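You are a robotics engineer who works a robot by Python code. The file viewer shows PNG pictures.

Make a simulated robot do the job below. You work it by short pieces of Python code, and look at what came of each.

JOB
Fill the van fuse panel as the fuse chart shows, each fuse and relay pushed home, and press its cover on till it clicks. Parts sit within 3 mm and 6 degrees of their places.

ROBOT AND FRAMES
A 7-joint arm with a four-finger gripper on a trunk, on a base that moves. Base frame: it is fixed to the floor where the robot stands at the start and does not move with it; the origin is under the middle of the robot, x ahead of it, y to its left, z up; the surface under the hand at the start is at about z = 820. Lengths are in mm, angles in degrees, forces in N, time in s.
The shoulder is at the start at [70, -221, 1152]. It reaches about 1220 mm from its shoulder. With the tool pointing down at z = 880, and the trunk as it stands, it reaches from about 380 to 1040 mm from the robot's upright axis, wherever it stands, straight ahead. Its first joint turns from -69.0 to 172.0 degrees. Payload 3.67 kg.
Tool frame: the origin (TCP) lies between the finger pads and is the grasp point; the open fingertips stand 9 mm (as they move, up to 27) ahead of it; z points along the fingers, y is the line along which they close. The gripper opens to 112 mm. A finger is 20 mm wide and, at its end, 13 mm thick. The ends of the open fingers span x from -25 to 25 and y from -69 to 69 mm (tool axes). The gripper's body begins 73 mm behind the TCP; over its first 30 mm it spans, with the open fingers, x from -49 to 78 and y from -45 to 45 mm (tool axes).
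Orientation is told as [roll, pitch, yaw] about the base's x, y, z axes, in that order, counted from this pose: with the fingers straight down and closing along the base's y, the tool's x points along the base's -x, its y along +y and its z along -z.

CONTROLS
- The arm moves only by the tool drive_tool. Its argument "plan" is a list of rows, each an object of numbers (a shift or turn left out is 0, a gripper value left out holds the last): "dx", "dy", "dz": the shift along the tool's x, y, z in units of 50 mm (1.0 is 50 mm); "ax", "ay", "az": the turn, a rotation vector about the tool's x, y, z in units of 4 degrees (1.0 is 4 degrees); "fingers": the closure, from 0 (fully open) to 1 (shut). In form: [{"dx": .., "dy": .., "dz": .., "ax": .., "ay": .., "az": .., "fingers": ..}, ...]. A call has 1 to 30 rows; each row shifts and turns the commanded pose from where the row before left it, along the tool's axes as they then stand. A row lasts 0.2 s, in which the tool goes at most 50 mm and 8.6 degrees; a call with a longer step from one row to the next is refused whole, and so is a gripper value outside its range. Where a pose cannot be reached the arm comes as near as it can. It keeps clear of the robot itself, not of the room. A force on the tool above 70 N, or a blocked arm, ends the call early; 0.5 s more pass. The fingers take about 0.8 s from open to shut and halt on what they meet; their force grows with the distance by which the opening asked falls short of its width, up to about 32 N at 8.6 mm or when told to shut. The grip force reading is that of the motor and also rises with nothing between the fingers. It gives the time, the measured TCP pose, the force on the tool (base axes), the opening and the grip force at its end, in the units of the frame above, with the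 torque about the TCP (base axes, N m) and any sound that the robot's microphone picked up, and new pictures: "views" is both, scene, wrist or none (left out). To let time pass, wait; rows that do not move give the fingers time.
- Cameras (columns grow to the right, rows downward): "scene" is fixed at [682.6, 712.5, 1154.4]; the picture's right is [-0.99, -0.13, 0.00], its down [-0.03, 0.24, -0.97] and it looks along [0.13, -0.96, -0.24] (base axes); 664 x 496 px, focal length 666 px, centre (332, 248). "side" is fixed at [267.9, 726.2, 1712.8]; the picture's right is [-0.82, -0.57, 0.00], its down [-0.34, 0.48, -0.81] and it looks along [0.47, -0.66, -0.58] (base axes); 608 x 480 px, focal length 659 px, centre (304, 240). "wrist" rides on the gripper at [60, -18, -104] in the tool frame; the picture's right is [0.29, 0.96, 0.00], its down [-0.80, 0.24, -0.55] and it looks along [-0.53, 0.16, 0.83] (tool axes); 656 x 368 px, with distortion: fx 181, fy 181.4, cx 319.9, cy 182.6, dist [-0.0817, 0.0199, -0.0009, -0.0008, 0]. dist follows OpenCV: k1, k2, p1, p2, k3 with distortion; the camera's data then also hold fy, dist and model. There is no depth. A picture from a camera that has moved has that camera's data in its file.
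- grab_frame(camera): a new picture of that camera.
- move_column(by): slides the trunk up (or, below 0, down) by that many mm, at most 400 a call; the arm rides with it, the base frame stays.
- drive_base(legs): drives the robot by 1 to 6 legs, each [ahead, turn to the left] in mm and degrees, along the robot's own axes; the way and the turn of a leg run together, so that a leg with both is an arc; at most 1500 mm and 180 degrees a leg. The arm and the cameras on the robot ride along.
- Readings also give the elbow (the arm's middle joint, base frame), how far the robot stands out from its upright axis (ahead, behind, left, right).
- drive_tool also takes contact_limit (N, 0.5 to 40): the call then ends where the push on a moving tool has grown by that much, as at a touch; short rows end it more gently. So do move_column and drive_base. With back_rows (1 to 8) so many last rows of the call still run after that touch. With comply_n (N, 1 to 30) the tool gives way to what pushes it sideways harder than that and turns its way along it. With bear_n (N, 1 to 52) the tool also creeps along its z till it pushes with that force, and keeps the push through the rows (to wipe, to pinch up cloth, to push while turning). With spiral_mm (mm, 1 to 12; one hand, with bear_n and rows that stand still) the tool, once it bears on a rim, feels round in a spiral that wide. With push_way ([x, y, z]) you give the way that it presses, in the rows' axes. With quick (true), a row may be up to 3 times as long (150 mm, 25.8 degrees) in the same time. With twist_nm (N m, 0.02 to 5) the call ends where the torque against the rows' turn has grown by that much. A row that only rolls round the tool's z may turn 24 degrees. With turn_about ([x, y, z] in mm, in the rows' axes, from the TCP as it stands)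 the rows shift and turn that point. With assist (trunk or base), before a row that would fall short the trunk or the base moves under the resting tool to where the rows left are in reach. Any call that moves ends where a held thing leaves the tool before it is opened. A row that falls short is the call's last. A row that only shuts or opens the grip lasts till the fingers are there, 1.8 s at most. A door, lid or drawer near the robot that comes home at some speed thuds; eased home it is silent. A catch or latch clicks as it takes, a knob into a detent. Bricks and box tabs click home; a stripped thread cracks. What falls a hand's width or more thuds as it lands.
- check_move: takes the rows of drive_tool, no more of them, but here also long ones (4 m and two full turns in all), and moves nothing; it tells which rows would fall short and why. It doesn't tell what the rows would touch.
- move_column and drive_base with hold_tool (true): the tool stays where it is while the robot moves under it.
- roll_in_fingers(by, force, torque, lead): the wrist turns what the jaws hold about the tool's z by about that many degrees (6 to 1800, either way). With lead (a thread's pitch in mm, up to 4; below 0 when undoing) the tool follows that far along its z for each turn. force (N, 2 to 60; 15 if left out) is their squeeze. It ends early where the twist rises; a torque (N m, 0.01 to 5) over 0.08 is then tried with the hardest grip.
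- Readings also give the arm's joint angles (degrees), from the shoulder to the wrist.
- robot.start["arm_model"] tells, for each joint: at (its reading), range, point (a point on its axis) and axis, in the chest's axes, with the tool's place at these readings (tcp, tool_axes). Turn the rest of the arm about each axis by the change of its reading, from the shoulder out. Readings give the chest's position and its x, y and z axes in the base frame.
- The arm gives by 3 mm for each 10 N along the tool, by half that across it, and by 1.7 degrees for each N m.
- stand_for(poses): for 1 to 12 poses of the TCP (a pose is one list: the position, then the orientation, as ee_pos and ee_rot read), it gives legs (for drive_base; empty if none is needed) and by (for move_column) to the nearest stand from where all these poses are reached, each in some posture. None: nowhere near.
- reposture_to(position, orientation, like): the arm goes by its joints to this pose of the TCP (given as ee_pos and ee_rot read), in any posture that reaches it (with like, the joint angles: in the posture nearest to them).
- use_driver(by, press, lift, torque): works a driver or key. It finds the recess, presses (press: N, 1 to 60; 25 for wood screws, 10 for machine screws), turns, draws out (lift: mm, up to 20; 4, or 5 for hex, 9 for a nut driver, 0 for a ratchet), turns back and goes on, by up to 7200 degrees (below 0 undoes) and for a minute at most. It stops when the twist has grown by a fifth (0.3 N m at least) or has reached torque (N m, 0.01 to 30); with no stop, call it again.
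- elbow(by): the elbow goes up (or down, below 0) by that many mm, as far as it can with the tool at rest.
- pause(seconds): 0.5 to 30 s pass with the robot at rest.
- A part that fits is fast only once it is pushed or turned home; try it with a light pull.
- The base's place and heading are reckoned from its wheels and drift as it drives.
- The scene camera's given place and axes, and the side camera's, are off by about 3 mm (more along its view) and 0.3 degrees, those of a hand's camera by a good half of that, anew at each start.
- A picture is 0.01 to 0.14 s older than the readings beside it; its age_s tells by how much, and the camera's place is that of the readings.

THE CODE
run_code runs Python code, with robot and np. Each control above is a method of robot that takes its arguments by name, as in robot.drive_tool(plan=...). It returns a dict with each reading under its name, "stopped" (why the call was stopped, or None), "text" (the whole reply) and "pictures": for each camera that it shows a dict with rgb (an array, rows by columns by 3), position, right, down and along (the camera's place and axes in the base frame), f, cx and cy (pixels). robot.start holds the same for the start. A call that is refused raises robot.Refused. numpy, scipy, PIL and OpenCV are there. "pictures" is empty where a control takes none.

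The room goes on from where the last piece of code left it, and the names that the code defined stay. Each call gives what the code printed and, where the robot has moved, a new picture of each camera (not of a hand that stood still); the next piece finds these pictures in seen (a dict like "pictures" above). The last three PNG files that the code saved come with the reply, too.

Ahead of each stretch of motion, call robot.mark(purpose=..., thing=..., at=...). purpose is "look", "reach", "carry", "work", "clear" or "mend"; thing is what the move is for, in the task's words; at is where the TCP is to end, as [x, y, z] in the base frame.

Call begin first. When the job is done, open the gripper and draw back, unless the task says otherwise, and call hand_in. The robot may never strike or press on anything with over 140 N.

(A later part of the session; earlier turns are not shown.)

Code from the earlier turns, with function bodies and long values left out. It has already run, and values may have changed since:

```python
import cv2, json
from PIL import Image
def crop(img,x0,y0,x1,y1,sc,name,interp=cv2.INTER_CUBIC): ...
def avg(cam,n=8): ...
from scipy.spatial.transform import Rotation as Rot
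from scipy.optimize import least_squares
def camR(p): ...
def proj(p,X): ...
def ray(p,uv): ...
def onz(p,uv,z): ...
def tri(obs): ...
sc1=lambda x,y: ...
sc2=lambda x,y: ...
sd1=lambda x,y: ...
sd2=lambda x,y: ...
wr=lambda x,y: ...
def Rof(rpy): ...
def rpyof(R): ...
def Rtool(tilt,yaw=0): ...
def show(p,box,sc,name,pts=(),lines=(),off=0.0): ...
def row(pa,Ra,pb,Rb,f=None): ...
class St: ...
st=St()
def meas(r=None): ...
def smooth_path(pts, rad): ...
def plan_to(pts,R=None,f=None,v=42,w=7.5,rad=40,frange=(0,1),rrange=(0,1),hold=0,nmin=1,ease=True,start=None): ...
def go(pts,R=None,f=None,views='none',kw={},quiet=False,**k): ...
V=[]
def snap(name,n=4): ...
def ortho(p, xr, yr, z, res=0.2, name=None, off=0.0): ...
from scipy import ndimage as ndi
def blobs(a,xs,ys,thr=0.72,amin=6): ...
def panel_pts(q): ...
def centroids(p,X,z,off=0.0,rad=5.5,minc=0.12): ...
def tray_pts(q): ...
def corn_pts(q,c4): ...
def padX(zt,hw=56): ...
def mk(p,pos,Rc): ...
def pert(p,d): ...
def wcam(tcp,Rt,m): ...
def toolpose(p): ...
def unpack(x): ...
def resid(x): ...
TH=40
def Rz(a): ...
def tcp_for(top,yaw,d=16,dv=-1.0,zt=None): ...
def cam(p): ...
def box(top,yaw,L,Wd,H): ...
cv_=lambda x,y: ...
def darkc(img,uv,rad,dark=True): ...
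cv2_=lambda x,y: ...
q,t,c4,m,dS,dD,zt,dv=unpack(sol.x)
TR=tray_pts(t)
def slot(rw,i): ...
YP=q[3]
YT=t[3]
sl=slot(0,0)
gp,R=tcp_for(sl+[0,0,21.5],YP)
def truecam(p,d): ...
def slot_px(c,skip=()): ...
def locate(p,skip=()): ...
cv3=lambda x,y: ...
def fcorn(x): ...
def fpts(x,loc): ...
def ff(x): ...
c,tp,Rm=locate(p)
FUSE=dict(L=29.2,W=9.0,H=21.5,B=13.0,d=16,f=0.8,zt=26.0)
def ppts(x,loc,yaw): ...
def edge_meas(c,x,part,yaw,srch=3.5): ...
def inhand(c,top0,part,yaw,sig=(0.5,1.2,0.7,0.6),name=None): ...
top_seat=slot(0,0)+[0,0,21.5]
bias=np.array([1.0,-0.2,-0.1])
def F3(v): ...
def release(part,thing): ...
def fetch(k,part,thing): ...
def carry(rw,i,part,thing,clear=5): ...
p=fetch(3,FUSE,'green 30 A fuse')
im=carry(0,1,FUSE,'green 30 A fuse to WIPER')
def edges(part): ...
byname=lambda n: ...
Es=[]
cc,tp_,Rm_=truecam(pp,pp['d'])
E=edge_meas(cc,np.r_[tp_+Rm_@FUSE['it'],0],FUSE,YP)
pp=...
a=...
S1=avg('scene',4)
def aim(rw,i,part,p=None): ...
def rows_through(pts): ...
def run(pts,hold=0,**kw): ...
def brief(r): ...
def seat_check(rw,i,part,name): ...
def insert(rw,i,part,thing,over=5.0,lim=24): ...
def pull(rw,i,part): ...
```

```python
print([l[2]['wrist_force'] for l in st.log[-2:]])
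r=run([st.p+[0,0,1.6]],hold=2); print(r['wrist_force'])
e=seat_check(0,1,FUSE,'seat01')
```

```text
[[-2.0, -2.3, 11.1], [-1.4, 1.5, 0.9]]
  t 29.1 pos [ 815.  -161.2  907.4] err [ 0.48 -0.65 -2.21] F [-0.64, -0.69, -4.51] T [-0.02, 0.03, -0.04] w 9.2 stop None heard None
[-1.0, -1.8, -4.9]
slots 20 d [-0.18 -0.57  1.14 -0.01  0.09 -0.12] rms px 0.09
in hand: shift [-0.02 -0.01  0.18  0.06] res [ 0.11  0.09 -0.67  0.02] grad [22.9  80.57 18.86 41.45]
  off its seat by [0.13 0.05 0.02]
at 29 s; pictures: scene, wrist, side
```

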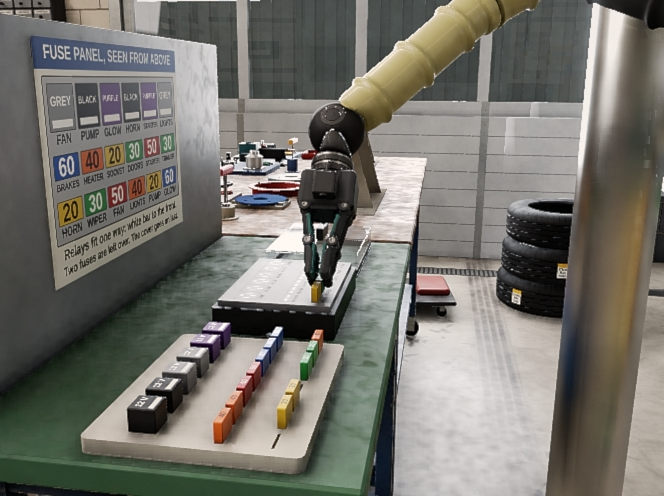

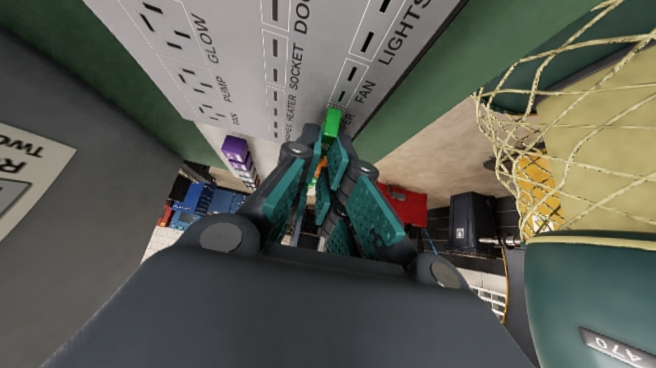

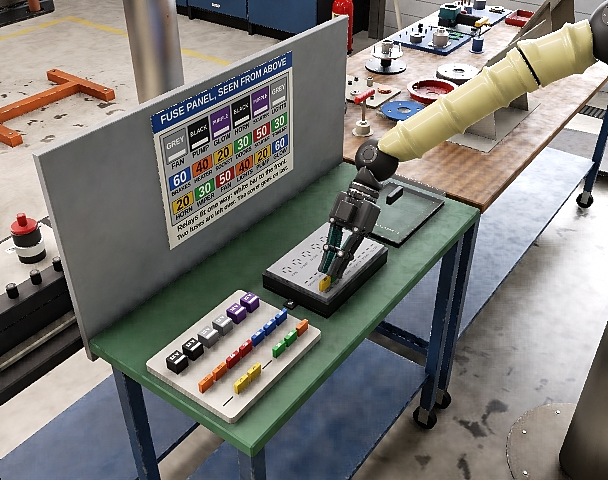

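```python
def pull(rw,i,part):
    zt_=st.seat[2]+1.9
    r=run([np.r_[st.seat[:2],(st.p[2]*0.35+zt_*0.65)],np.r_[st.seat[:2],zt_]],hold=2)
    if r['mean force'][2]>-1.8 and abs(meas()[0][2]-st.log[-2][2]['ee_pos'][2])<0.6:
        r=run([st.p+[0,0,min(2.0,0.33*(r['mean force'][2]+3.8))]],hold=2)
    e=seat_check(rw,i,part,'seat%d%d'%(rw,i))
    assert r['mean force'][2]<-1.5 and abs(e[2])<0.9, 'not held'
    return e
biasP=np.array([1.0,-0.7,0.1])
def carry(rw,i,part,thing,clear=5):
    st.zg=toolpose(V[-1])[0][2]
    top=slot(rw,i)+[0,0,part['H']]; R=Rtool(TH,YP); gp=top-R@part['it']
    robot.mark(purpose='carry',thing=thing,at=F3(gp))
    hov=gp+[0,0,part['B']+clear]-biasP; a_=st.p.copy(); zc=gp[2]+part['B']+part.get('up',33)
    r=go([np.r_[a_[:2],zc],np.r_[hov[:2],zc],hov],R,rad=20,hold=1)
    assert r['stopped'] is None and abs(r['grip_width']-part['W'])<2.5
    return aim(rw,i,part)
st.held=(FUSE,'green 30 A fuse in WIPER'); ims=[]
def job(k,rw,i,part,name,place,**kw):
    print('==',name,place)
    if st.held: release(*st.held); st.held=None
    p=fetch(k,part,name); g=cv2.resize(p['rgb'][50:180,270:400],None,fx=3,fy=3,interpolation=cv2.INTER_CUBIC)
    im=carry(rw,i,part,name+' to '+place); ims.append([g,cv2.resize(im,(390,390),interpolation=cv2.INTER_AREA)])
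    insert(rw,i,part,'push '+name+' home in '+place,**kw); ims[-1].append(cv2.resize(st.im2,(390,390),interpolation=cv2.INTER_AREA))
    st.held=(part,name+' in '+place)
def sheet(n):
    Image.fromarray(np.vstack([np.hstack(r_+[np.zeros_like(r_[0])]*(3-len(r_))) for r_ in ims[-n:]])).save('a.png')
try: job(10,0,2,FUSE,'red 50 A fuse','FAN')
finally: sheet(1)
```

```text
== red 50 A fuse FAN
  t 32.7 pos [850.6  82.  878.2] err [ 1.28  0.22 -0.34] F [-0.7, 0.5, 0.0] T [-0.02, -0.03, -0.01] w 22.0 stop None heard None
  t 33.2 pos [850.8  81.4 878.6] err [ 1.48 -0.38  0.06] F [-0.1, 0.07, -0.27] T [0.01, 0.0, 0.01] w 9.3 stop None heard None
  t 35.8 pos [ 814.3 -198.9  925.3] err [ 0.63 -3.27  0.36] F [-1.1, 0.7, -0.7] T [0.0, -0.02, 0.01] w 9.3 stop None heard None
slots 24 d [-0.12  0.42  0.59  0.01  0.2   0.02] rms px 0.1
in hand: shift [ 0.08 -1.02  0.09 -0.02] res [ 0.51 -0.33 -0.63 -0.09] grad [34.75 74.6  66.57 37.14]
dz prior -0.7 bias [ 0.75 -1.87  0.75] corr [0.13 2.21 0.  ] drop 18.04
  t 37.8 pos [ 816.  -195.7  907.1] err [ 2.2  -2.83  5.2 ] F [-3.84, -1.5, 11.31] T [-0.12, 0.13, -0.05] w 9.3 stop None heard snap
  t 38.7 pos [ 816.  -195.7  907.1] err [ 2.2  -2.27 -1.7 ] F [-0.22, -1.54, -3.56] T [-0.04, 0.02, -0.08] w 9.3 stop None heard None
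slots 25 d [-0.96 -0.25  0.79 -0.07  0.12 -0.05] rms px 0.08
in hand: shift [-0.02 -0.25  0.26  0.01] res [ 0.78 -0.4  -8.27  0.02] grad [32.85 80.21 26.14 46.14]
  off its seat by [ 0.09 -0.11  0.03]
at 39 s; pictures: scene, wrist, side, a.png
```

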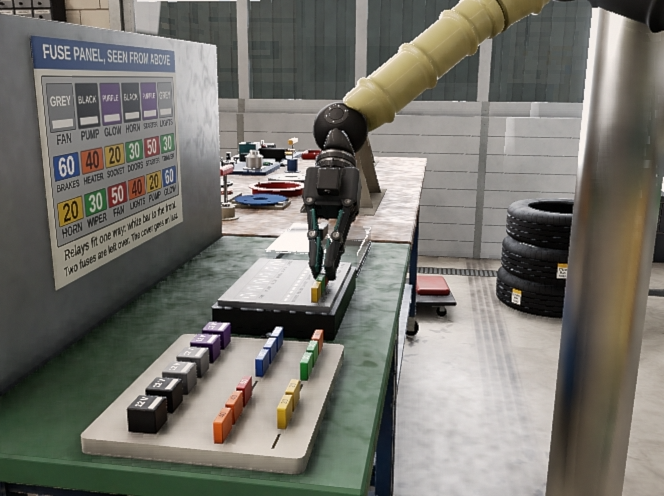

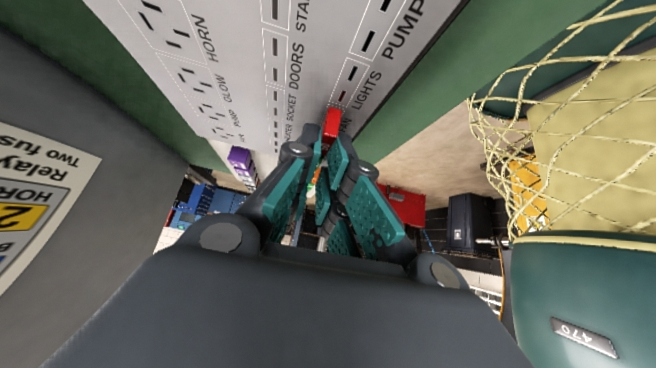

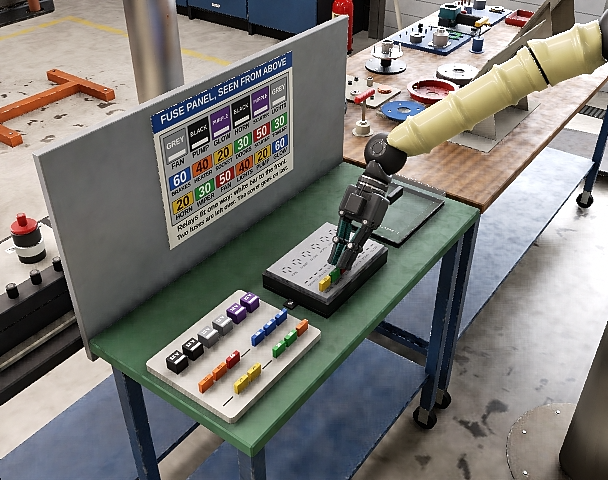

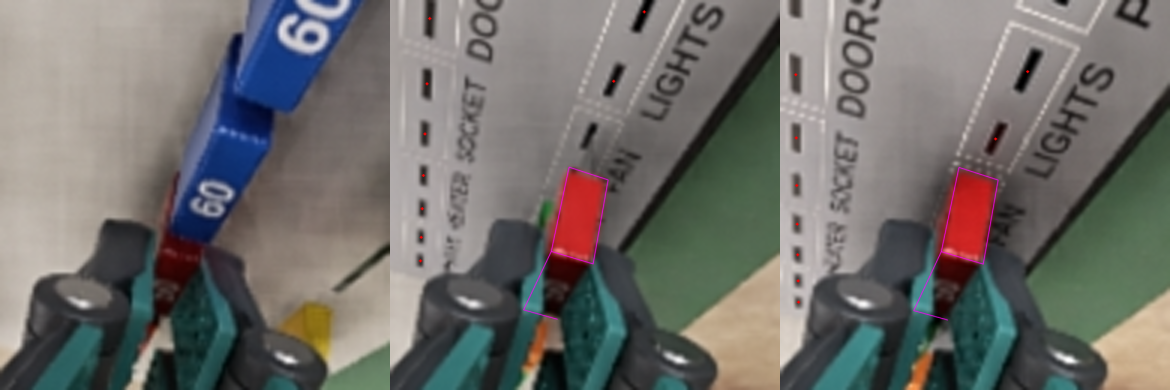

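```python
biasP=np.array([0.9,-2.2,0.3]); n0=len(ims)
try:
    job(6,0,3,FUSE,'orange 40 A fuse','LIGHTS')
    job(2,0,4,FUSE,'yellow 20 A fuse','PUMP')
    job(13,0,5,FUSE,'blue 60 A fuse','GLOW')
finally: sheet(len(ims)-n0)
```

```text
== orange 40 A fuse LIGHTS
  t 42.1 pos [798.5 -22.7 878.6] err [ 1.66 -1.3   0.06] F [0.4, 0.4, 0.1] T [0.01, -0.03, 0.02] w 21.7 stop None heard None
  t 42.6 pos [799.2 -22.5 878.7] err [ 2.36 -1.1   0.16] F [0.0, 0.06, -0.09] T [0.0, -0.01, 0.02] w 9.4 stop None heard None
  t 45.2 pos [ 815.1 -230.2  924.7] err [ 2.24 -2.05 -0.04] F [0.2, 0.0, -0.5] T [-0.01, -0.02, 0.01] w 9.4 stop None heard None
slots 24 d [-0.4  -0.13  0.26 -0.07  0.07 -0.01] rms px 0.1
in hand: shift [ 0.08 -0.32  0.21 -0.03] res [ 0.35 -0.34 -0.35 -0.08] grad [61.67 92.   84.13 69.83]
dz prior -0.52 bias [ 1.76 -2.05  0.01] corr [-0.93  0.23  0.  ] drop 17.41
  t 47.1 pos [ 813.9 -230.2  907.5] err [ 1.98 -2.83  5.17] F [2.1, -2.49, 11.27] T [-0.07, -0.09, 0.03] w 9.4 stop None heard snap
  t 48.0 pos [ 814.  -230.2  907.5] err [ 2.08 -2.27 -1.73] F [3.29, -2.29, -2.68] T [-0.07, -0.14, -0.02] w 9.4 stop None heard None
slots 25 d [-0.31 -0.29  0.01 -0.03  0.17 -0.02] rms px 0.11
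in hand: shift [ 0.02 -0.1   0.24  0.09] res [ 0.33  0.04 -4.42 -0.02] grad [48.37 86.48 20.59 77.65]
  off its seat by [-0.09 -0.35  0.39]
== yellow 20 A fuse PUMP
  t 52.8 pos [801.6 118.3 877.5] err [ 1.11  0.39 -1.04] F [-0.2, -0.3, 0.2] T [0.03, -0.03, -0.02] w 22.1 stop None heard None
  t 53.3 pos [799.9 118.6 878.1] err [-0.59  0.69 -0.44] F [-0.43, 0.19, 0.19] T [0.0, 0.0, 0.02] w 9.1 stop None heard None
  t 56.5 pos [ 812.8 -263.   924. ] err [ 0.86 -0.83 -0.74] F [0.5, 0.6, 0.3] T [-0.02, -0.01, 0.02] w 9.1 stop None heard None
slots 24 d [-0.06 -0.55  1.05 -0.04  0.18  0.06] rms px 0.09
in hand: shift [-0.05 -0.99  0.2  -0.05] res [ 0.54 -0.5  -0.49  0.05] grad [ 76.13 100.24  83.74  89.97]
dz prior -0.36 bias [ 0.82 -1.13  0.13] corr [0.2  0.01 0.  ] drop 17.68
  t 58.4 pos [ 813.1 -263.9  906.6] err [ 0.96 -2.3   4.54] F [-1.0, -1.11, 11.27] T [-0.03, 0.1, 0.01] w 9.1 stop None heard snap
  t 59.3 pos [ 813.2 -263.9  906.6] err [ 1.06 -1.74 -2.36] F [0.09, -0.83, -4.11] T [-0.05, 0.02, 0.05] w 9.1 stop None heard None
slots 25 d [-0.04  0.41  0.62  0.04  0.11  0.05] rms px 0.09
in hand: shift [ 0.01 -0.18  0.23  0.05] res [ 0.51 -0.14 -5.6  -0.01] grad [72.99 94.03 21.19 97.45]
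  off its seat by [-0.06 -0.38  0.29]
== blue 60 A fuse GLOW
  t 63.1 pos [848.  -23.2 879. ] err [ 1.42 -0.5   0.46] F [0.1, -0.1, -0.4] T [-0.02, 0.0, 0.0] w 22.2 stop None heard None
  t 63.7 pos [847.3 -22.8 879.2] err [ 0.72 -0.1   0.66] F [-0.06, -0.13, 0.04] T [0.01, 0.01, -0.02] w 9.1 stop None heard None
  t 66.4 pos [ 811.1 -297.   923.4] err [ 0.07 -0.81 -1.34] F [-0.4, 0.3, 0.5] T [-0.01, -0.01, -0.02] w 9.1 stop None heard None
slots 19 d [-0.13 -1.17  1.14 -0.03  0.05  0.08] rms px 0.1
in hand: shift [ 0.1  -1.   -0.08 -0.  ] res [ 0.37 -0.17 -0.46 -0.11] grad [35.5  87.96 82.84 42.09]
dz prior -0.82 bias [ 0.28 -1.55 -1.21] corr [0.4  0.36 0.  ] drop 15.6
  t 68.3 pos [ 811.2 -297.   907.3] err [-0.22 -1.73  3.16] F [-1.38, -1.42, 9.96] T [-0.05, 0.04, 0.05] w 9.1 stop None heard snap
  t 69.2 pos [ 811.3 -297.   907.3] err [-0.12 -1.17 -3.74] F [-0.41, -1.38, -6.09] T [-0.02, 0.04, -0.01] w 9.1 stop None heard None
slots 17 d [ 0.12 -0.62  0.33 -0.01  0.05  0.  ] rms px 0.09
in hand: shift [-0.02  0.    0.12  0.04] res [ 0.05  0.05 -0.34  0.03] grad [38.36 86.25 46.03 51.81]
  off its seat by [ 0.09 -0.15  0.  ]
at 69 s; pictures: scene, wrist, side, a.png
```

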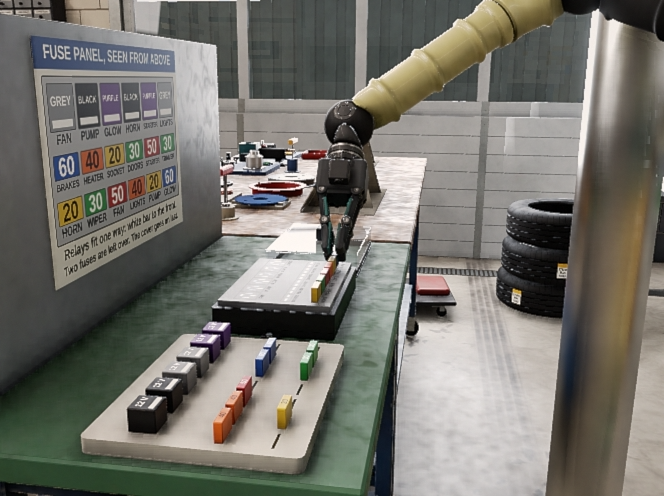

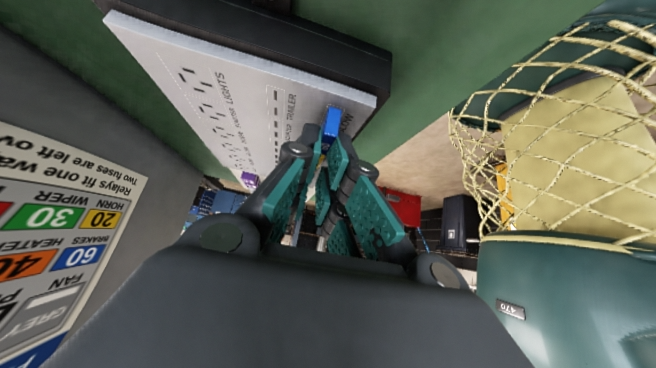

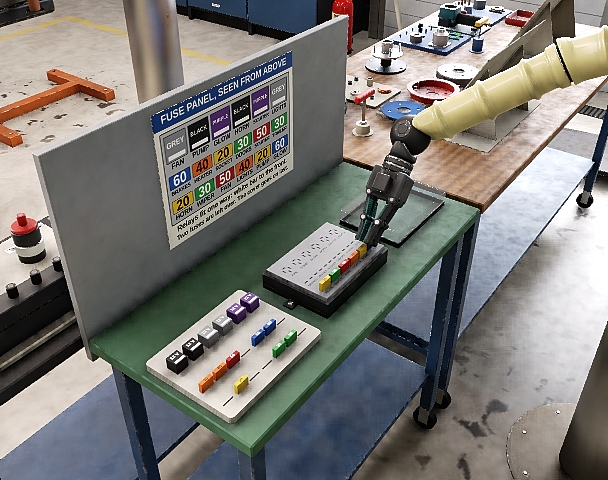

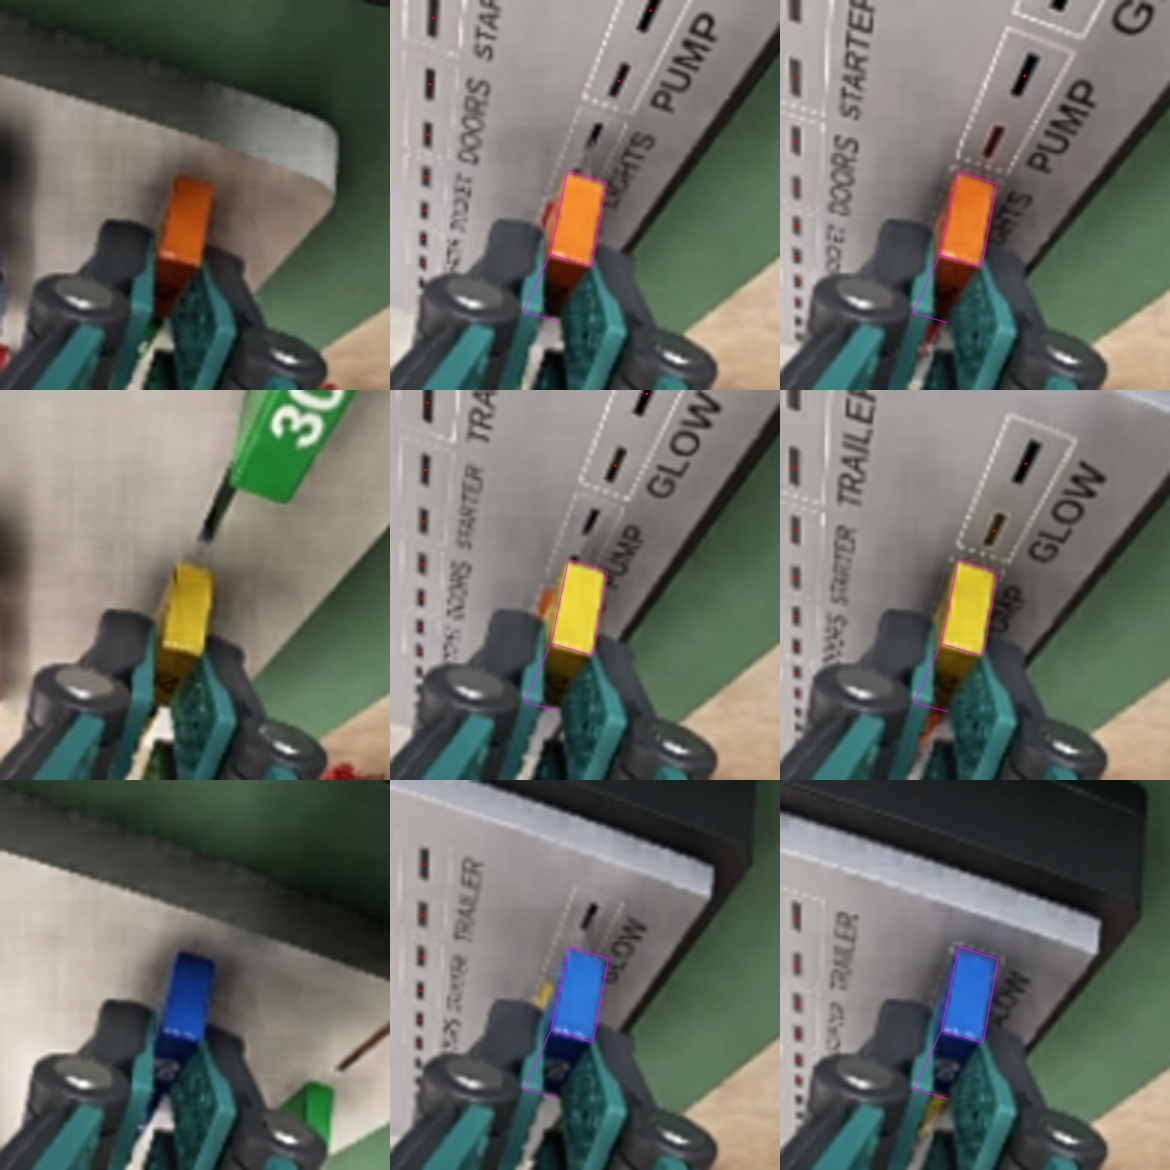

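```python
biasP=np.array([0.9,-2.0,-0.4]); n0=len(ims)
try:
    job(12,1,0,FUSE,'blue 60 A fuse','BRAKES')
    job(8,1,1,FUSE,'orange 40 A fuse','HEATER')
    job(1,1,2,FUSE,'yellow 20 A fuse','SOCKET')
finally: sheet(len(ims)-n0)
```

```text
== blue 60 A fuse BRAKES
  t 73.4 pos [847.1  12.  877.7] err [-0.39 -0.13 -0.84] F [0.6, -0.3, 0.1] T [0.0, -0.03, 0.04] w 22.0 stop None heard None
  t 74.0 pos [848.4  10.2 876.5] err [ 0.91 -1.93 -2.04] F [-0.37, 0.12, 0.28] T [0.01, 0.0, 0.02] w 9.0 stop None heard None
  t 76.1 pos [ 857.  -129.1  923.5] err [ 1.32 -1.73 -1.94] F [0.5, 0.2, 0.3] T [0.0, -0.01, -0.02] w 9.0 stop None heard None
slots 5 d [-0.4  -1.18  2.18 -0.09  0.04 -0.14] rms px 0.27
in hand: shift [-0.04 -0.3   0.34 -0.03] res [ 0.34 -0.35 -0.41  0.04] grad [ 29.2   86.37 121.98  36.98]
dz prior 0.17 bias [ 1.08 -2.55  0.81] corr [-0.2   0.92  0.  ] drop 19.73
  t 78.1 pos [ 855.6 -127.8  906.7] err [ 0.12 -1.91  6.  ] F [-1.18, -5.07, 12.2] T [-0.24, 0.12, 0.07] w 9.0 stop None heard snap
  t 79.0 pos [ 855.7 -127.8  906.7] err [ 0.22 -1.35 -0.9 ] F [-0.34, -3.0, -1.82] T [-0.09, 0.08, 0.0] w 9.0 stop None heard None
slots 5 d [ 0.64 -0.86 -0.29 -0.01  0.02 -0.01] rms px 0.08
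in hand: shift [ 0.04 -0.03  0.08 -0.06] res [ 0.24 -0.39 -0.03 -0.04] grad [ 29.74  82.42 147.17  47.98]
  off its seat by [-0.31  0.48 -0.48]
== orange 40 A fuse HEATER
  t 83.1 pos [850.2 152.2 878.3] err [-0.94  0.77 -0.24] F [-0.3, -0.2, -0.1] T [0.01, 0.0, -0.01] w 22.1 stop None heard None
  t 83.6 pos [851.6 149.9 879.6] err [ 0.46 -1.53  1.06] F [0.68, -0.12, -0.05] T [-0.03, -0.07, 0.0] w 9.3 stop None heard None
  t 86.5 pos [ 853.7 -162.7  925.5] err [-1.07 -1.31  0.06] F [0.6, -0.3, -0.1] T [-0.04, 0.01, 0.0] w 9.3 stop None heard None
slots 5 d [ 0.75 -1.93  1.35 -0.13 -0.01 -0.11] rms px 0.36
in hand: shift [ 0.09 -0.33  0.4   0.  ] res [ 0.42 -0.29 -0.81 -0.1 ] grad [ 44.5   90.75 146.35  60.02]
dz prior -0.95 bias [ 0.22 -2.48  0.81] corr [0.55 0.8  0.  ] drop 18.66
  t 88.4 pos [ 855.1 -162.3  907.2] err [-0.21 -2.26  5.42] F [-0.75, -3.44, 11.16] T [-0.2, 0.05, 0.05] w 9.3 stop None heard snap
  t 89.3 pos [ 855.3 -162.2  907.3] err [-0.01 -1.6  -1.38] F [-0.3, -3.56, -2.93] T [-0.16, 0.02, 0.06] w 9.3 stop None heard None
slots 5 d [-0.22 -0.62  0.08 -0.01  0.01 -0.01] rms px 0.1
in hand: shift [-0.02  0.03  0.12 -0.02] res [ 0.07 -0.14 -0.09  0.02] grad [39.04 83.01 32.77 61.14]
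  off its seat by [-0.2   0.39 -0.45]
== yellow 20 A fuse SOCKET
  t 94.0 pos [801.3 154.  878.6] err [-0.11  1.27  0.06] F [-0.7, 0.6, -0.1] T [-0.01, -0.01, 0.01] w 22.0 stop None heard None
  t 94.5 pos [801.8 153.5 878.5] err [ 0.39  0.77 -0.04] F [0.06, 0.31, 0.24] T [-0.01, -0.02, 0.0] w 9.2 stop None heard None
  t 97.7 pos [ 854.3 -196.6  925.3] err [ 0.45 -1.19 -0.14] F [0.0, 0.8, 0.1] T [-0.01, 0.0, 0.02] w 9.2 stop None heard None
slots 4 d [ 0.15 -1.64  1.09 -0.09  0.   -0.14] rms px 0.33
in hand: shift [ 0.04 -0.9  -0.13  0.12] res [ 0.14  0.37 -1.   -0.04] grad [ 68.74 101.54 131.19  85.21]
dz prior -0.67 bias [ 0.91 -2.14 -0.06] corr [-0.13  0.94  0.  ] drop 17.54
  t 99.6 pos [ 855.  -196.3  907.2] err [ 1.28 -2.39  4.3 ] F [0.28, -2.88, 10.65] T [-0.21, 0.04, 0.03] w 9.2 stop None heard snap
  t 100.5 pos [ 855.2 -196.3  907.2] err [ 1.48 -1.83 -2.6 ] F [0.78, -3.15, -2.57] T [-0.23, -0.02, 0.03] w 9.2 stop None heard None
slots 4 d [-0.22 -0.14 -0.02 -0.01  0.02 -0.03] rms px 0.12
in hand: shift [-0.02 -0.03  0.21  0.17] res [ 0.05  0.5  -8.07  0.02] grad [60.56 88.63 28.86 88.59]
  off its seat by [-0.42  0.3  -0.42]
at 101 s; pictures: scene, wrist, side, a.png
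```

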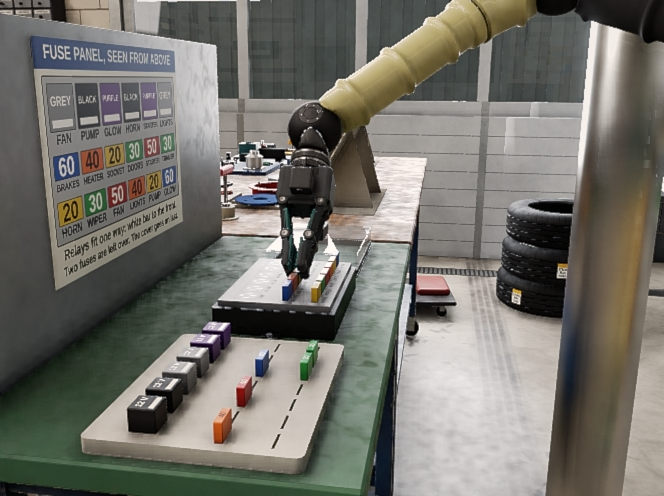

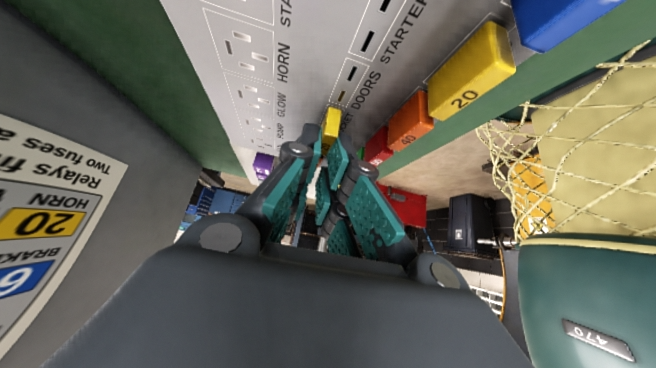

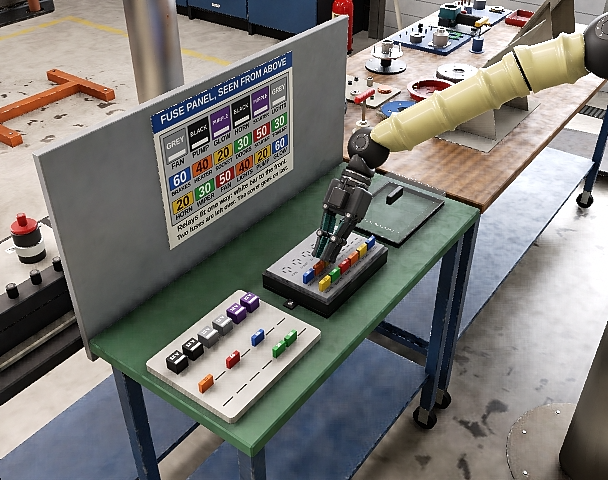

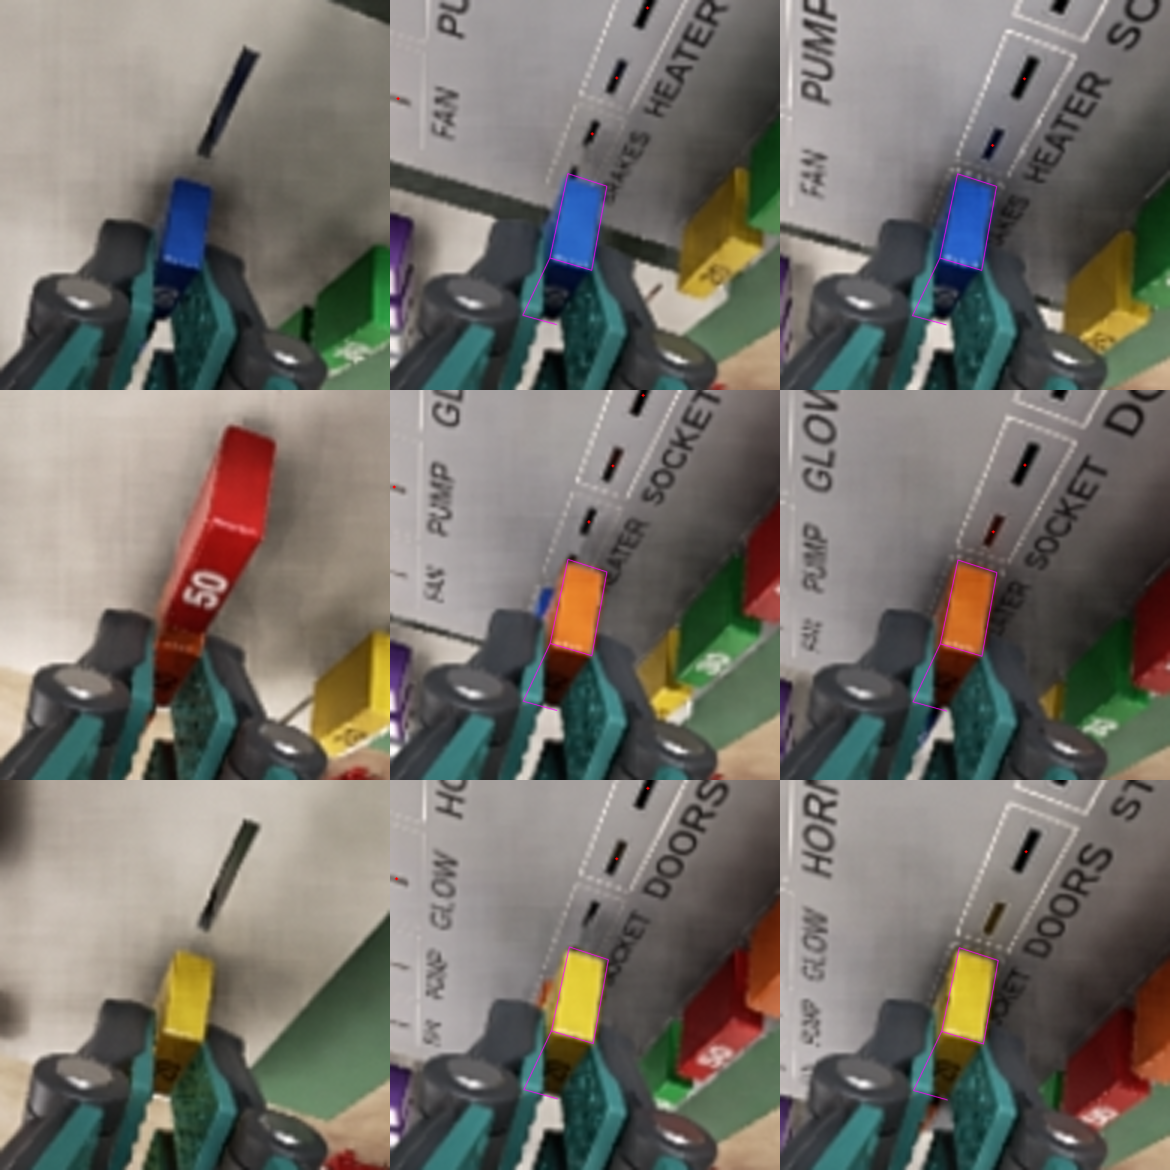

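```python
def P2B(uv,z=0):
    uv=np.atleast_2d(uv); return np.array([q[0],q[1],q[2]+z])+np.c_[uv,np.zeros(len(uv))]@Rz(q[3]).T
RES=0.25
def patch(c,u,v,hu,hv):
    a_,b_=np.meshgrid(np.arange(-hu,hu+.01,RES),np.arange(-hv,hv+.01,RES),indexing='ij')
    G=P2B(np.c_[u+a_.ravel(),v+b_.ravel()]); cc=(G-c['position'])@camR(c).T
    if cc[:,2].min()<25 or (np.hypot(cc[:,0],cc[:,1])/cc[:,2]).max()>1.5: return None
    px=proj(c,G)
    if px.min()<1 or px[:,0].max()>654 or px[:,1].max()>366: return None
    im=cv2.remap(c['rgb'],px[:,0].reshape(a_.shape).astype(np.float32),px[:,1].reshape(a_.shape).astype(np.float32),cv2.INTER_CUBIC).astype(np.float32)
    return im
def hp(im):
    g=np.log(im.mean(2)+20); return cv2.GaussianBlur(g,(0,0),2.0)-cv2.GaussianBlur(g,(0,0),12)
def scale(c,u,v):
    X=P2B([(u,v),(u+1,v),(u,v+1)]); px=proj(c,X); return np.linalg.svd(px[1:]-px[0])[1].min()
PU=[(u,(2.5-i)*q[4]+dv_) for u in (-52,-12,34.5) for i in range(6) for dv_ in (-8,8)]
REF={}
def clean(im): return (im.max(2)-im.min(2)).max()<38 and np.median(im)>80 and cv2.GaussianBlur(im.mean(2),(0,0),8).min()>0.55*np.median(im)
def addref(p):
    c=truecam(p,p['d'])[0]
    for k,(u,v) in enumerate(PU):
        im=patch(c,u,v,5,8)
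        if im is None or not clean(im): continue
        sc_=scale(c,u,v)
        if sc_>0.75: REF.setdefault(k,[]).append((sc_,hp(im),p['name']))
V[1]['d']=dv[1].copy()
for p in V:
    if 'd' in p and (~np.isnan(p['slots'][:,0])).sum()>=11: addref(p)
print({k:round(max(r_[0] for r_ in v),1) for k,v in sorted(REF.items())})
def label_px(c,me=None):
    out=[]
    for k,refs in REF.items():
        u,v=PU[k]; im=patch(c,u,v,7.5,11.5)
        if im is None or not clean(im[10:-10,14:-14]): continue
        sc_=scale(c,u,v)
        if sc_<0.6: continue
        h=hp(im); sh=[]
        for s2,t_,nm in sorted([r_ for r_ in refs if r_[2]!=me],key=lambda r_:-r_[0])[:4]:
            cc=cv2.matchTemplate(h,t_,cv2.TM_CCOEFF_NORMED); i,j=np.unravel_index(cc.argmax(),cc.shape)
            if cc.max()<0.8 or min(i,j)==0 or i==cc.shape[0]-1 or j==cc.shape[1]-1: continue
            di=0.5*(cc[i-1,j]-cc[i+1,j])/(cc[i-1,j]-2*cc[i,j]+cc[i+1,j]); dj=0.5*(cc[i,j-1]-cc[i,j+1])/(cc[i,j-1]-2*cc[i,j]+cc[i,j+1])
            sh.append(((i+di-10)*RES,(j+dj-14)*RES))
        if sh:
            sh=np.median(sh,0); out.append((P2B([(u,v)])[0],proj(c,P2B([(u+sh[0],v+sh[1])]))[0]))
    return out
def edge_px(c):
    g=c['rgb'].astype(np.float32).mean(2); sat=(c['rgb'].max(2).astype(np.float32)-c['rgb'].min(2)); out=[]
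    # back edge of the light plate, against the dark rim or table
    for v in np.arange(-104,105,8.):
        X=P2B([(c4[0],v-2),(c4[0],v+2),(c4[0]-3,v)]); cc=(X-c['position'])@camR(c).T
        if cc[:,2].min()<25 or (np.hypot(cc[:,0],cc[:,1])/cc[:,2]).max()>1.4 or c['position'][0]>X[0,0]-5: continue
        px=proj(c,X)
        if px.min()<7 or px[:,0].max()>648 or px[:,1].max()>360: continue
        dd=px[1]-px[0]; n=np.array([-dd[1],dd[0]])/np.linalg.norm(dd); mid=(px[0]+px[1])/2
        if n@(px[2]-mid)<0: n=-n
        ts=np.arange(-5,5.01,.1); G=np.linspace(px[0],px[1],7)[None]+ts[:,None,None]*n
        pr=ndi.map_coordinates(g,[G[...,1],G[...,0]],order=1).mean(1); sa=ndi.map_coordinates(sat,[G[...,1],G[...,0]],order=1).mean(1)
        gr=ndi.gaussian_filter1d(pr,5,order=1)*10; i=gr.argmax()
        if gr[i]<20 or abs(ts[i])>3.5 or sa[-15:].max()>25 or pr[-10:].mean()<100 or sa.max()>45: continue
        w_=np.clip(gr-.5*gr[i],0,None)*(abs(ts-ts[i])<1.3); out.append((X[:2].mean(0),mid+n*(w_*ts).sum()/w_.sum(),n))
    return out
EB=0.0
def locate(p,skip=(),verbose=True):
    d=np.zeros(6); X=panel_pts(q)
    for it in range(2):
        c=truecam(p,d)[0]; uv=slot_px(c,skip); Lb=label_px(c,p['name']); Ed=edge_px(c)
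        ok=~np.isnan(uv[:,0]); XX=np.array(list(X[ok])+[l[0] for l in Lb]).reshape(-1,3); UU=np.array(list(uv[ok])+[l[1] for l in Lb]).reshape(-1,2)
        EX=np.array([e[0] for e in Ed]).reshape(-1,3); EU=np.array([e[1] for e in Ed]).reshape(-1,2); EN=np.array([e[2] for e in Ed]).reshape(-1,2)
        def f(d):
            c=truecam(p,d)[0]
            return np.r_[(proj(c,XX)-UU).ravel()/0.2,((proj(c,EX+[EB,0,0])-EU)*EN).sum(1)/0.7,d[:3]/0.9,d[3:]/0.15]
        so=least_squares(f,d,loss='soft_l1'); d=so.x
    p['slots']=uv; p['d']=d; sd=np.sqrt(np.diag(np.linalg.inv(so.jac.T@so.jac))); n=len(XX)
    p['eres']=np.mean(so.fun[2*n:-6])*.7 if len(Ed) else np.nan; p['sd']=sd
    if verbose: print('slots',ok.sum(),'labels',len(Lb),'edge',len(Ed),'d',d[:3],'sd',sd[:3],'rms',round(float(np.sqrt(np.mean(so.fun[:2*n]**2))*.2),2),'eres',round(p['eres'],2))
    return truecam(p,d)
for nm in ['hov03','seat03','hov05','hov10','seat10','hov11','seat11','hov12','seat12']:
    p=byname(nm); d0=p['d'].copy(); print(nm,end=' '); locate(p); print('      change',p['d'][:3]-d0[:3])
```

```text
{0: np.float64(1.0), 2: np.float64(1.6), 3: np.float64(1.3), 4: np.float64(1.6), 5: np.float64(2.0), 6: np.float64(1.6), 7: np.float64(2.0), 8: np.float64(1.6), 9: np.float64(2.1), 10: np.float64(1.6), 11: np.float64(2.0), 12: np.float64(1.1), 13: np.float64(0.9), 14: np.float64(1.7), 15: np.float64(1.4), 16: np.float64(1.7), 17: np.float64(1.3), 18: np.float64(1.7), 19: np.float64(1.3), 20: np.float64(1.7), 21: np.float64(1.3), 22: np.float64(1.7), 23: np.float64(1.4), 24: np.float64(1.0), 25: np.float64(0.8), 26: np.float64(1.4), 27: np.float64(1.2), 28: np.float64(1.5), 29: np.float64(1.2), 30: np.float64(1.0), 31: np.float64(1.2), 32: np.float64(1.4), 33: np.float64(1.2), 34: np.float64(1.5), 35: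 np.float64(1.2)}
hov03 slots 24 labels 12 edge 17 d [-0.46 -0.17  0.34] sd [0.07 0.09 0.1 ] rms 0.09 eres 0.03
      change [-0.07 -0.04  0.08]
seat03 slots 25 labels 11 edge 17 d [-0.36 -0.34  0.07] sd [0.05 0.08 0.09] rms 0.11 eres -0.0
      change [-0.05 -0.05  0.06]
hov05 slots 19 labels 7 edge 25 d [-0.12 -1.32  1.44] sd [0.11 0.16 0.16] rms 0.08 eres 0.09
      change [ 0.01 -0.14  0.3 ]
hov10 slots 5 labels 6 edge 7 d [-0.43 -0.38  1.13] sd [0.2  0.2  0.22] rms 0.47 eres 0.26
      change [-0.03  0.8  -1.04]
seat10 slots 5 labels 7 edge 8 d [ 0.64 -0.94 -0.19] sd [0.08 0.11 0.13] rms 0.09 eres 0.21
      change [ 0.   -0.08  0.1 ]
hov11 slots 5 labels 7 edge 11 d [ 0.64 -1.03  0.27] sd [0.2  0.2  0.22] rms 0.55 eres 0.23
      change [-0.11  0.9  -1.08]
seat11 slots 5 labels 7 edge 12 d [-0.24 -0.73  0.26] sd [0.09 0.12 0.16] rms 0.12 eres 0.16
      change [-0.02 -0.11  0.18]
hov12 slots 4 labels 7 edge 15 d [ 0.02 -0.87  0.11] sd [0.19 0.2  0.22] rms 0.53 eres 0.17
      change [-0.13  0.77 -0.98]
seat12 slots 4 labels 8 edge 17 d [-0.22 -0.24  0.15] sd [0.09 0.11 0.14] rms 0.11 eres 0.18
      change [-0.01 -0.11  0.16]
at 101 s; pictures: none, as the robot has not moved
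```

```python
for nm in ['hov10','hov11','hov12']:
    p=byname(nm); c=truecam(p,p['d'])[0]; e=proj(c,panel_pts(q))-p['slots']
    print(nm,[(j,e[j].round(1).tolist()) for j in range(48) if not np.isnan(e[j,0])])
def locate(p,skip=(),verbose=True):
    d=np.zeros(6); X=panel_pts(q)
    for it in range(2):
        c=truecam(p,d)[0]; uv=slot_px(c,skip); Lb=label_px(c,p['name']); Ed=edge_px(c)
        ok=~np.isnan(uv[:,0]); XX=np.array(list(X[ok])+[l[0] for l in Lb]).reshape(-1,3); UU=np.array(list(uv[ok])+[l[1] for l in Lb]).reshape(-1,2)
        EX=np.array([e[0] for e in Ed]).reshape(-1,3); EU=np.array([e[1] for e in Ed]).reshape(-1,2); EN=np.array([e[2] for e in Ed]).reshape(-1,2)
        def f(d):
            c=truecam(p,d)[0]
            return np.r_[(proj(c,XX)-UU).ravel()/0.2,((proj(c,EX)-EU)*EN).sum(1)/0.7,d[:3]/0.9,d[3:]/0.15]
        while True:
            so=least_squares(f,d,loss='soft_l1'); d=so.x; n=len(XX)
            e=np.linalg.norm(so.fun[:2*n].reshape(-1,2),axis=1)*.2
            if n<=3 or e.max()<0.6: break
            k=np.arange(n)!=e.argmax(); XX,UU=XX[k],UU[k]
    p['slots']=uv; p['d']=d; sd=np.sqrt(np.diag(np.linalg.inv(so.jac.T@so.jac)))
    p['eres']=np.mean(so.fun[2*n:-6])*.7 if len(Ed) else np.nan; p['sd']=sd; p['n']=n
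    if verbose: print('slots',ok.sum(),'labels',len(Lb),'kept',n,'edge',len(Ed),'d',d[:3],'sd',sd[:3],'rms',round(float(np.sqrt(np.mean(so.fun[:2*n]**2))*.2),2),'eres',round(p['eres'],2))
    return truecam(p,d)
for nm in ['hov10','seat10','hov11','seat11','hov12','seat12']:
    p=byname(nm); d0=p['d'].copy(); print(nm,end=' '); locate(p); print('      change',p['d'][:3]-d0[:3])
    addref(p)
```

```text
hov10 [(3, [-0.1, 0.1]), (7, [-1.6, -0.3]), (10, [-0.1, 0.1]), (11, [-0.1, -0.0]), (15, [-1.4, -0.3])]
hov11 [(11, [-0.1, -0.2]), (15, [-1.9, -0.5]), (18, [-0.1, -0.0]), (19, [-0.1, -0.0]), (23, [-1.7, -0.5])]
hov12 [(23, [-1.8, -0.5]), (26, [-0.1, -0.1]), (27, [-0.1, -0.0]), (31, [-1.5, -0.4])]
hov10 slots 5 labels 6 kept 9 edge 7 d [-0.7  -0.14  0.83] sd [0.17 0.19 0.2 ] rms 0.08 eres 0.15
      change [-0.28  0.24 -0.31]
seat10 slots 5 labels 7 kept 12 edge 8 d [ 0.64 -0.93 -0.2 ] sd [0.08 0.11 0.13] rms 0.09 eres 0.2
      change [-0.01  0.01 -0.  ]
hov11 slots 5 labels 7 kept 10 edge 11 d [ 0.37 -0.79 -0.03] sd [0.16 0.19 0.2 ] rms 0.1 eres 0.15
      change [-0.26  0.24 -0.29]
seat11 slots 5 labels 7 kept 12 edge 12 d [-0.26 -0.71  0.24] sd [0.09 0.12 0.15] rms 0.13 eres 0.15
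      change [-0.02  0.02 -0.02]
hov12 slots 4 labels 7 kept 9 edge 15 d [-0.27 -0.62 -0.2 ] sd [0.16 0.19 0.2 ] rms 0.08 eres 0.12
      change [-0.28  0.25 -0.3 ]
seat12 slots 4 labels 8 kept 12 edge 17 d [-0.23 -0.25  0.15] sd [0.09 0.11 0.14] rms 0.11 eres 0.16
      change [-0.01 -0.    0.01]
at 101 s; pictures: none, as the robot has not moved
```

```python
biasP=np.array([0.6,-1.7,-0.6]); n0=len(ims)
try:
    job(5,1,3,FUSE,'green 30 A fuse','DOORS')
    job(9,1,4,FUSE,'red 50 A fuse','STARTER')
    job(4,1,5,FUSE,'green 30 A fuse','TRAILER')
finally: sheet(len(ims)-n0)
```

```text
== green 30 A fuse DOORS
  t 104.4 pos [797.8  14.1 877.4] err [ 0.05  0.67 -1.14] F [0.7, 0.3, -1.3] T [-0.03, 0.01, 0.0] w 21.9 stop None heard None
  t 105.2 pos [797.9  13.9 877.2] err [ 0.15  0.47 -1.34] F [0.37, -0.18, -0.2] T [0.02, 0.01, -0.02] w 9.5 stop None heard None
  t 107.9 pos [ 854.3 -231.6  925.4] err [ 1.07 -1.87 -0.24] F [0.1, 0.1, -0.1] T [0.01, 0.0, 0.04] w 9.5 stop None heard None
slots 6 labels 6 kept 8 edge 20 d [ 0.14 -0.14  0.25] sd [0.18 0.2  0.21] rms 0.08 eres 0.32
in hand: shift [ 0.22 -1.25 -0.02 -0.02] res [ 0.58 -0.36 -0.6  -0.22] grad [29.14 88.72 80.5  40.74]
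dz prior 0.19 bias [ 0.99 -1.6   0.24] corr [-0.6   1.13  0.  ] drop 19.01
  t 109.9 pos [ 852.9 -229.8  906.1] err [ 0.27 -1.76  4.47] F [-0.1, -0.91, 9.53] T [-0.02, -0.02, -0.08] w 9.5 stop None heard snap
  t 110.8 pos [ 852.8 -229.8  906.1] err [ 0.17 -1.2  -2.43] F [3.1, -0.51, -3.14] T [-0.04, -0.14, -0.06] w 9.5 stop None heard None
slots 7 labels 7 kept 13 edge 21 d [ 0.08 -0.39  0.8 ] sd [0.08 0.11 0.13] rms 0.11 eres 0.2
in hand: shift [-0.02 -0.09  0.26  0.1 ] res [ 0.28  0.11 -5.92  0.02] grad [22.17 79.99 23.3  40.24]
  off its seat by [-0.03  0.24 -0.11]
== red 50 A fuse STARTER
  t 115.3 pos [850.9 117.1 877.5] err [ 0.67  0.5  -1.04] F [-0.4, -0.4, -0.5] T [0.01, -0.02, -0.04] w 21.9 stop None heard None
  t 115.8 pos [850.4 116.6 877.6] err [ 0.17 -0.   -0.94] F [0.55, -0.07, 0.56] T [0.01, -0.06, 0.01] w 9.1 stop None heard None
  t 119.1 pos [ 853.8 -263.7  925.9] err [1.48 0.05 0.26] F [0.2, -0.1, 0.2] T [0.0, 0.04, -0.02] w 9.1 stop None heard None
slots 5 labels 7 kept 9 edge 24 d [-0.53 -0.46  0.49] sd [0.17 0.19 0.21] rms 0.08 eres 0.29
in hand: shift [-0.09 -0.09  0.59  0.08] res [ 0.17  0.08 -1.2   0.09] grad [33.11 77.52 84.36 38.95]
dz prior -0.22 bias [ 1.14 -0.56 -0.43] corr [-0.5  -1.08  0.  ] drop 18.53
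  t 121.0 pos [ 852.4 -265.2  905.9] err [ 0.58 -0.92  3.8 ] F [-0.65, -0.52, 9.35] T [-0.03, 0.09, 0.08] w 9.1 stop None heard snap
  t 121.9 pos [ 852.4 -265.3  905.9] err [ 0.58 -0.46 -3.1 ] F [0.62, 1.49, -5.36] T [0.1, -0.08, 0.04] w 9.1 stop None heard None
slots 6 labels 6 kept 10 edge 25 d [-0.24 -0.72  0.71] sd [0.1  0.15 0.17] rms 0.11 eres 0.19
in hand: shift [ 0.   -0.12  0.12  0.14] res [ 0.18  0.34 -4.84 -0.01] grad [28.35 69.81 18.1  37.46]
  off its seat by [-0.64 -0.12 -0.25]
== green 30 A fuse TRAILER
  t 126.1 pos [799.2  49.2 878.4] err [ 0.53  0.94 -0.14] F [-0.3, 0.1, -0.6] T [0.03, -0.03, -0.02] w 22.1 stop None heard None
  t 126.9 pos [798.7  47.9 877.2] err [ 0.03 -0.36 -1.34] F [0.71, 0.05, 0.02] T [0.02, -0.01, 0.01] w 9.3 stop None heard None
  t 130.0 pos [ 852.1 -297.2  925.5] err [ 0.7   0.57 -0.14] F [0.1, -0.8, -0.7] T [0.01, 0.0, -0.01] w 9.3 stop None heard None
slots 3 labels 4 kept 5 edge 27 d [-0.72 -0.86 -0.14] sd [0.21 0.32 0.31] rms 0.12 eres 0.43
in hand: shift [ 0.03 -1.24  0.07 -0.04] res [ 0.55 -0.44 -0.5  -0.04] grad [40.06 82.97 77.11 45.63]
dz prior -0.17 bias [ 0.17 -0.39 -0.75] corr [ 0.41 -0.06  0.  ] drop 17.76
  t 132.0 pos [ 851.5 -297.8  906.4] err [-0.31 -0.53  3.52] F [-3.15, -0.72, 9.43] T [-0.08, 0.17, 0.02] w 9.3 stop None heard snap
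  t 132.9 pos [ 851.5 -297.9  906.4] err [-0.31 -0.07 -3.38] F [-1.0, 1.23, -5.31] T [0.04, 0.06, 0.01] w 9.3 stop None heard None
slots 2 labels 3 kept 5 edge 27 d [ 0.3   0.05 -0.12] sd [0.16 0.36 0.3 ] rms 0.1 eres 0.18
in hand: shift [-0.02  0.16  0.01 -0.03] res [-0.24  0.01  0.5   0.02] grad [29.08 81.86 14.94 48.97]
  off its seat by [-0.07  0.72 -0.51]
at 133 s; pictures: scene, wrist, side, a.png
```

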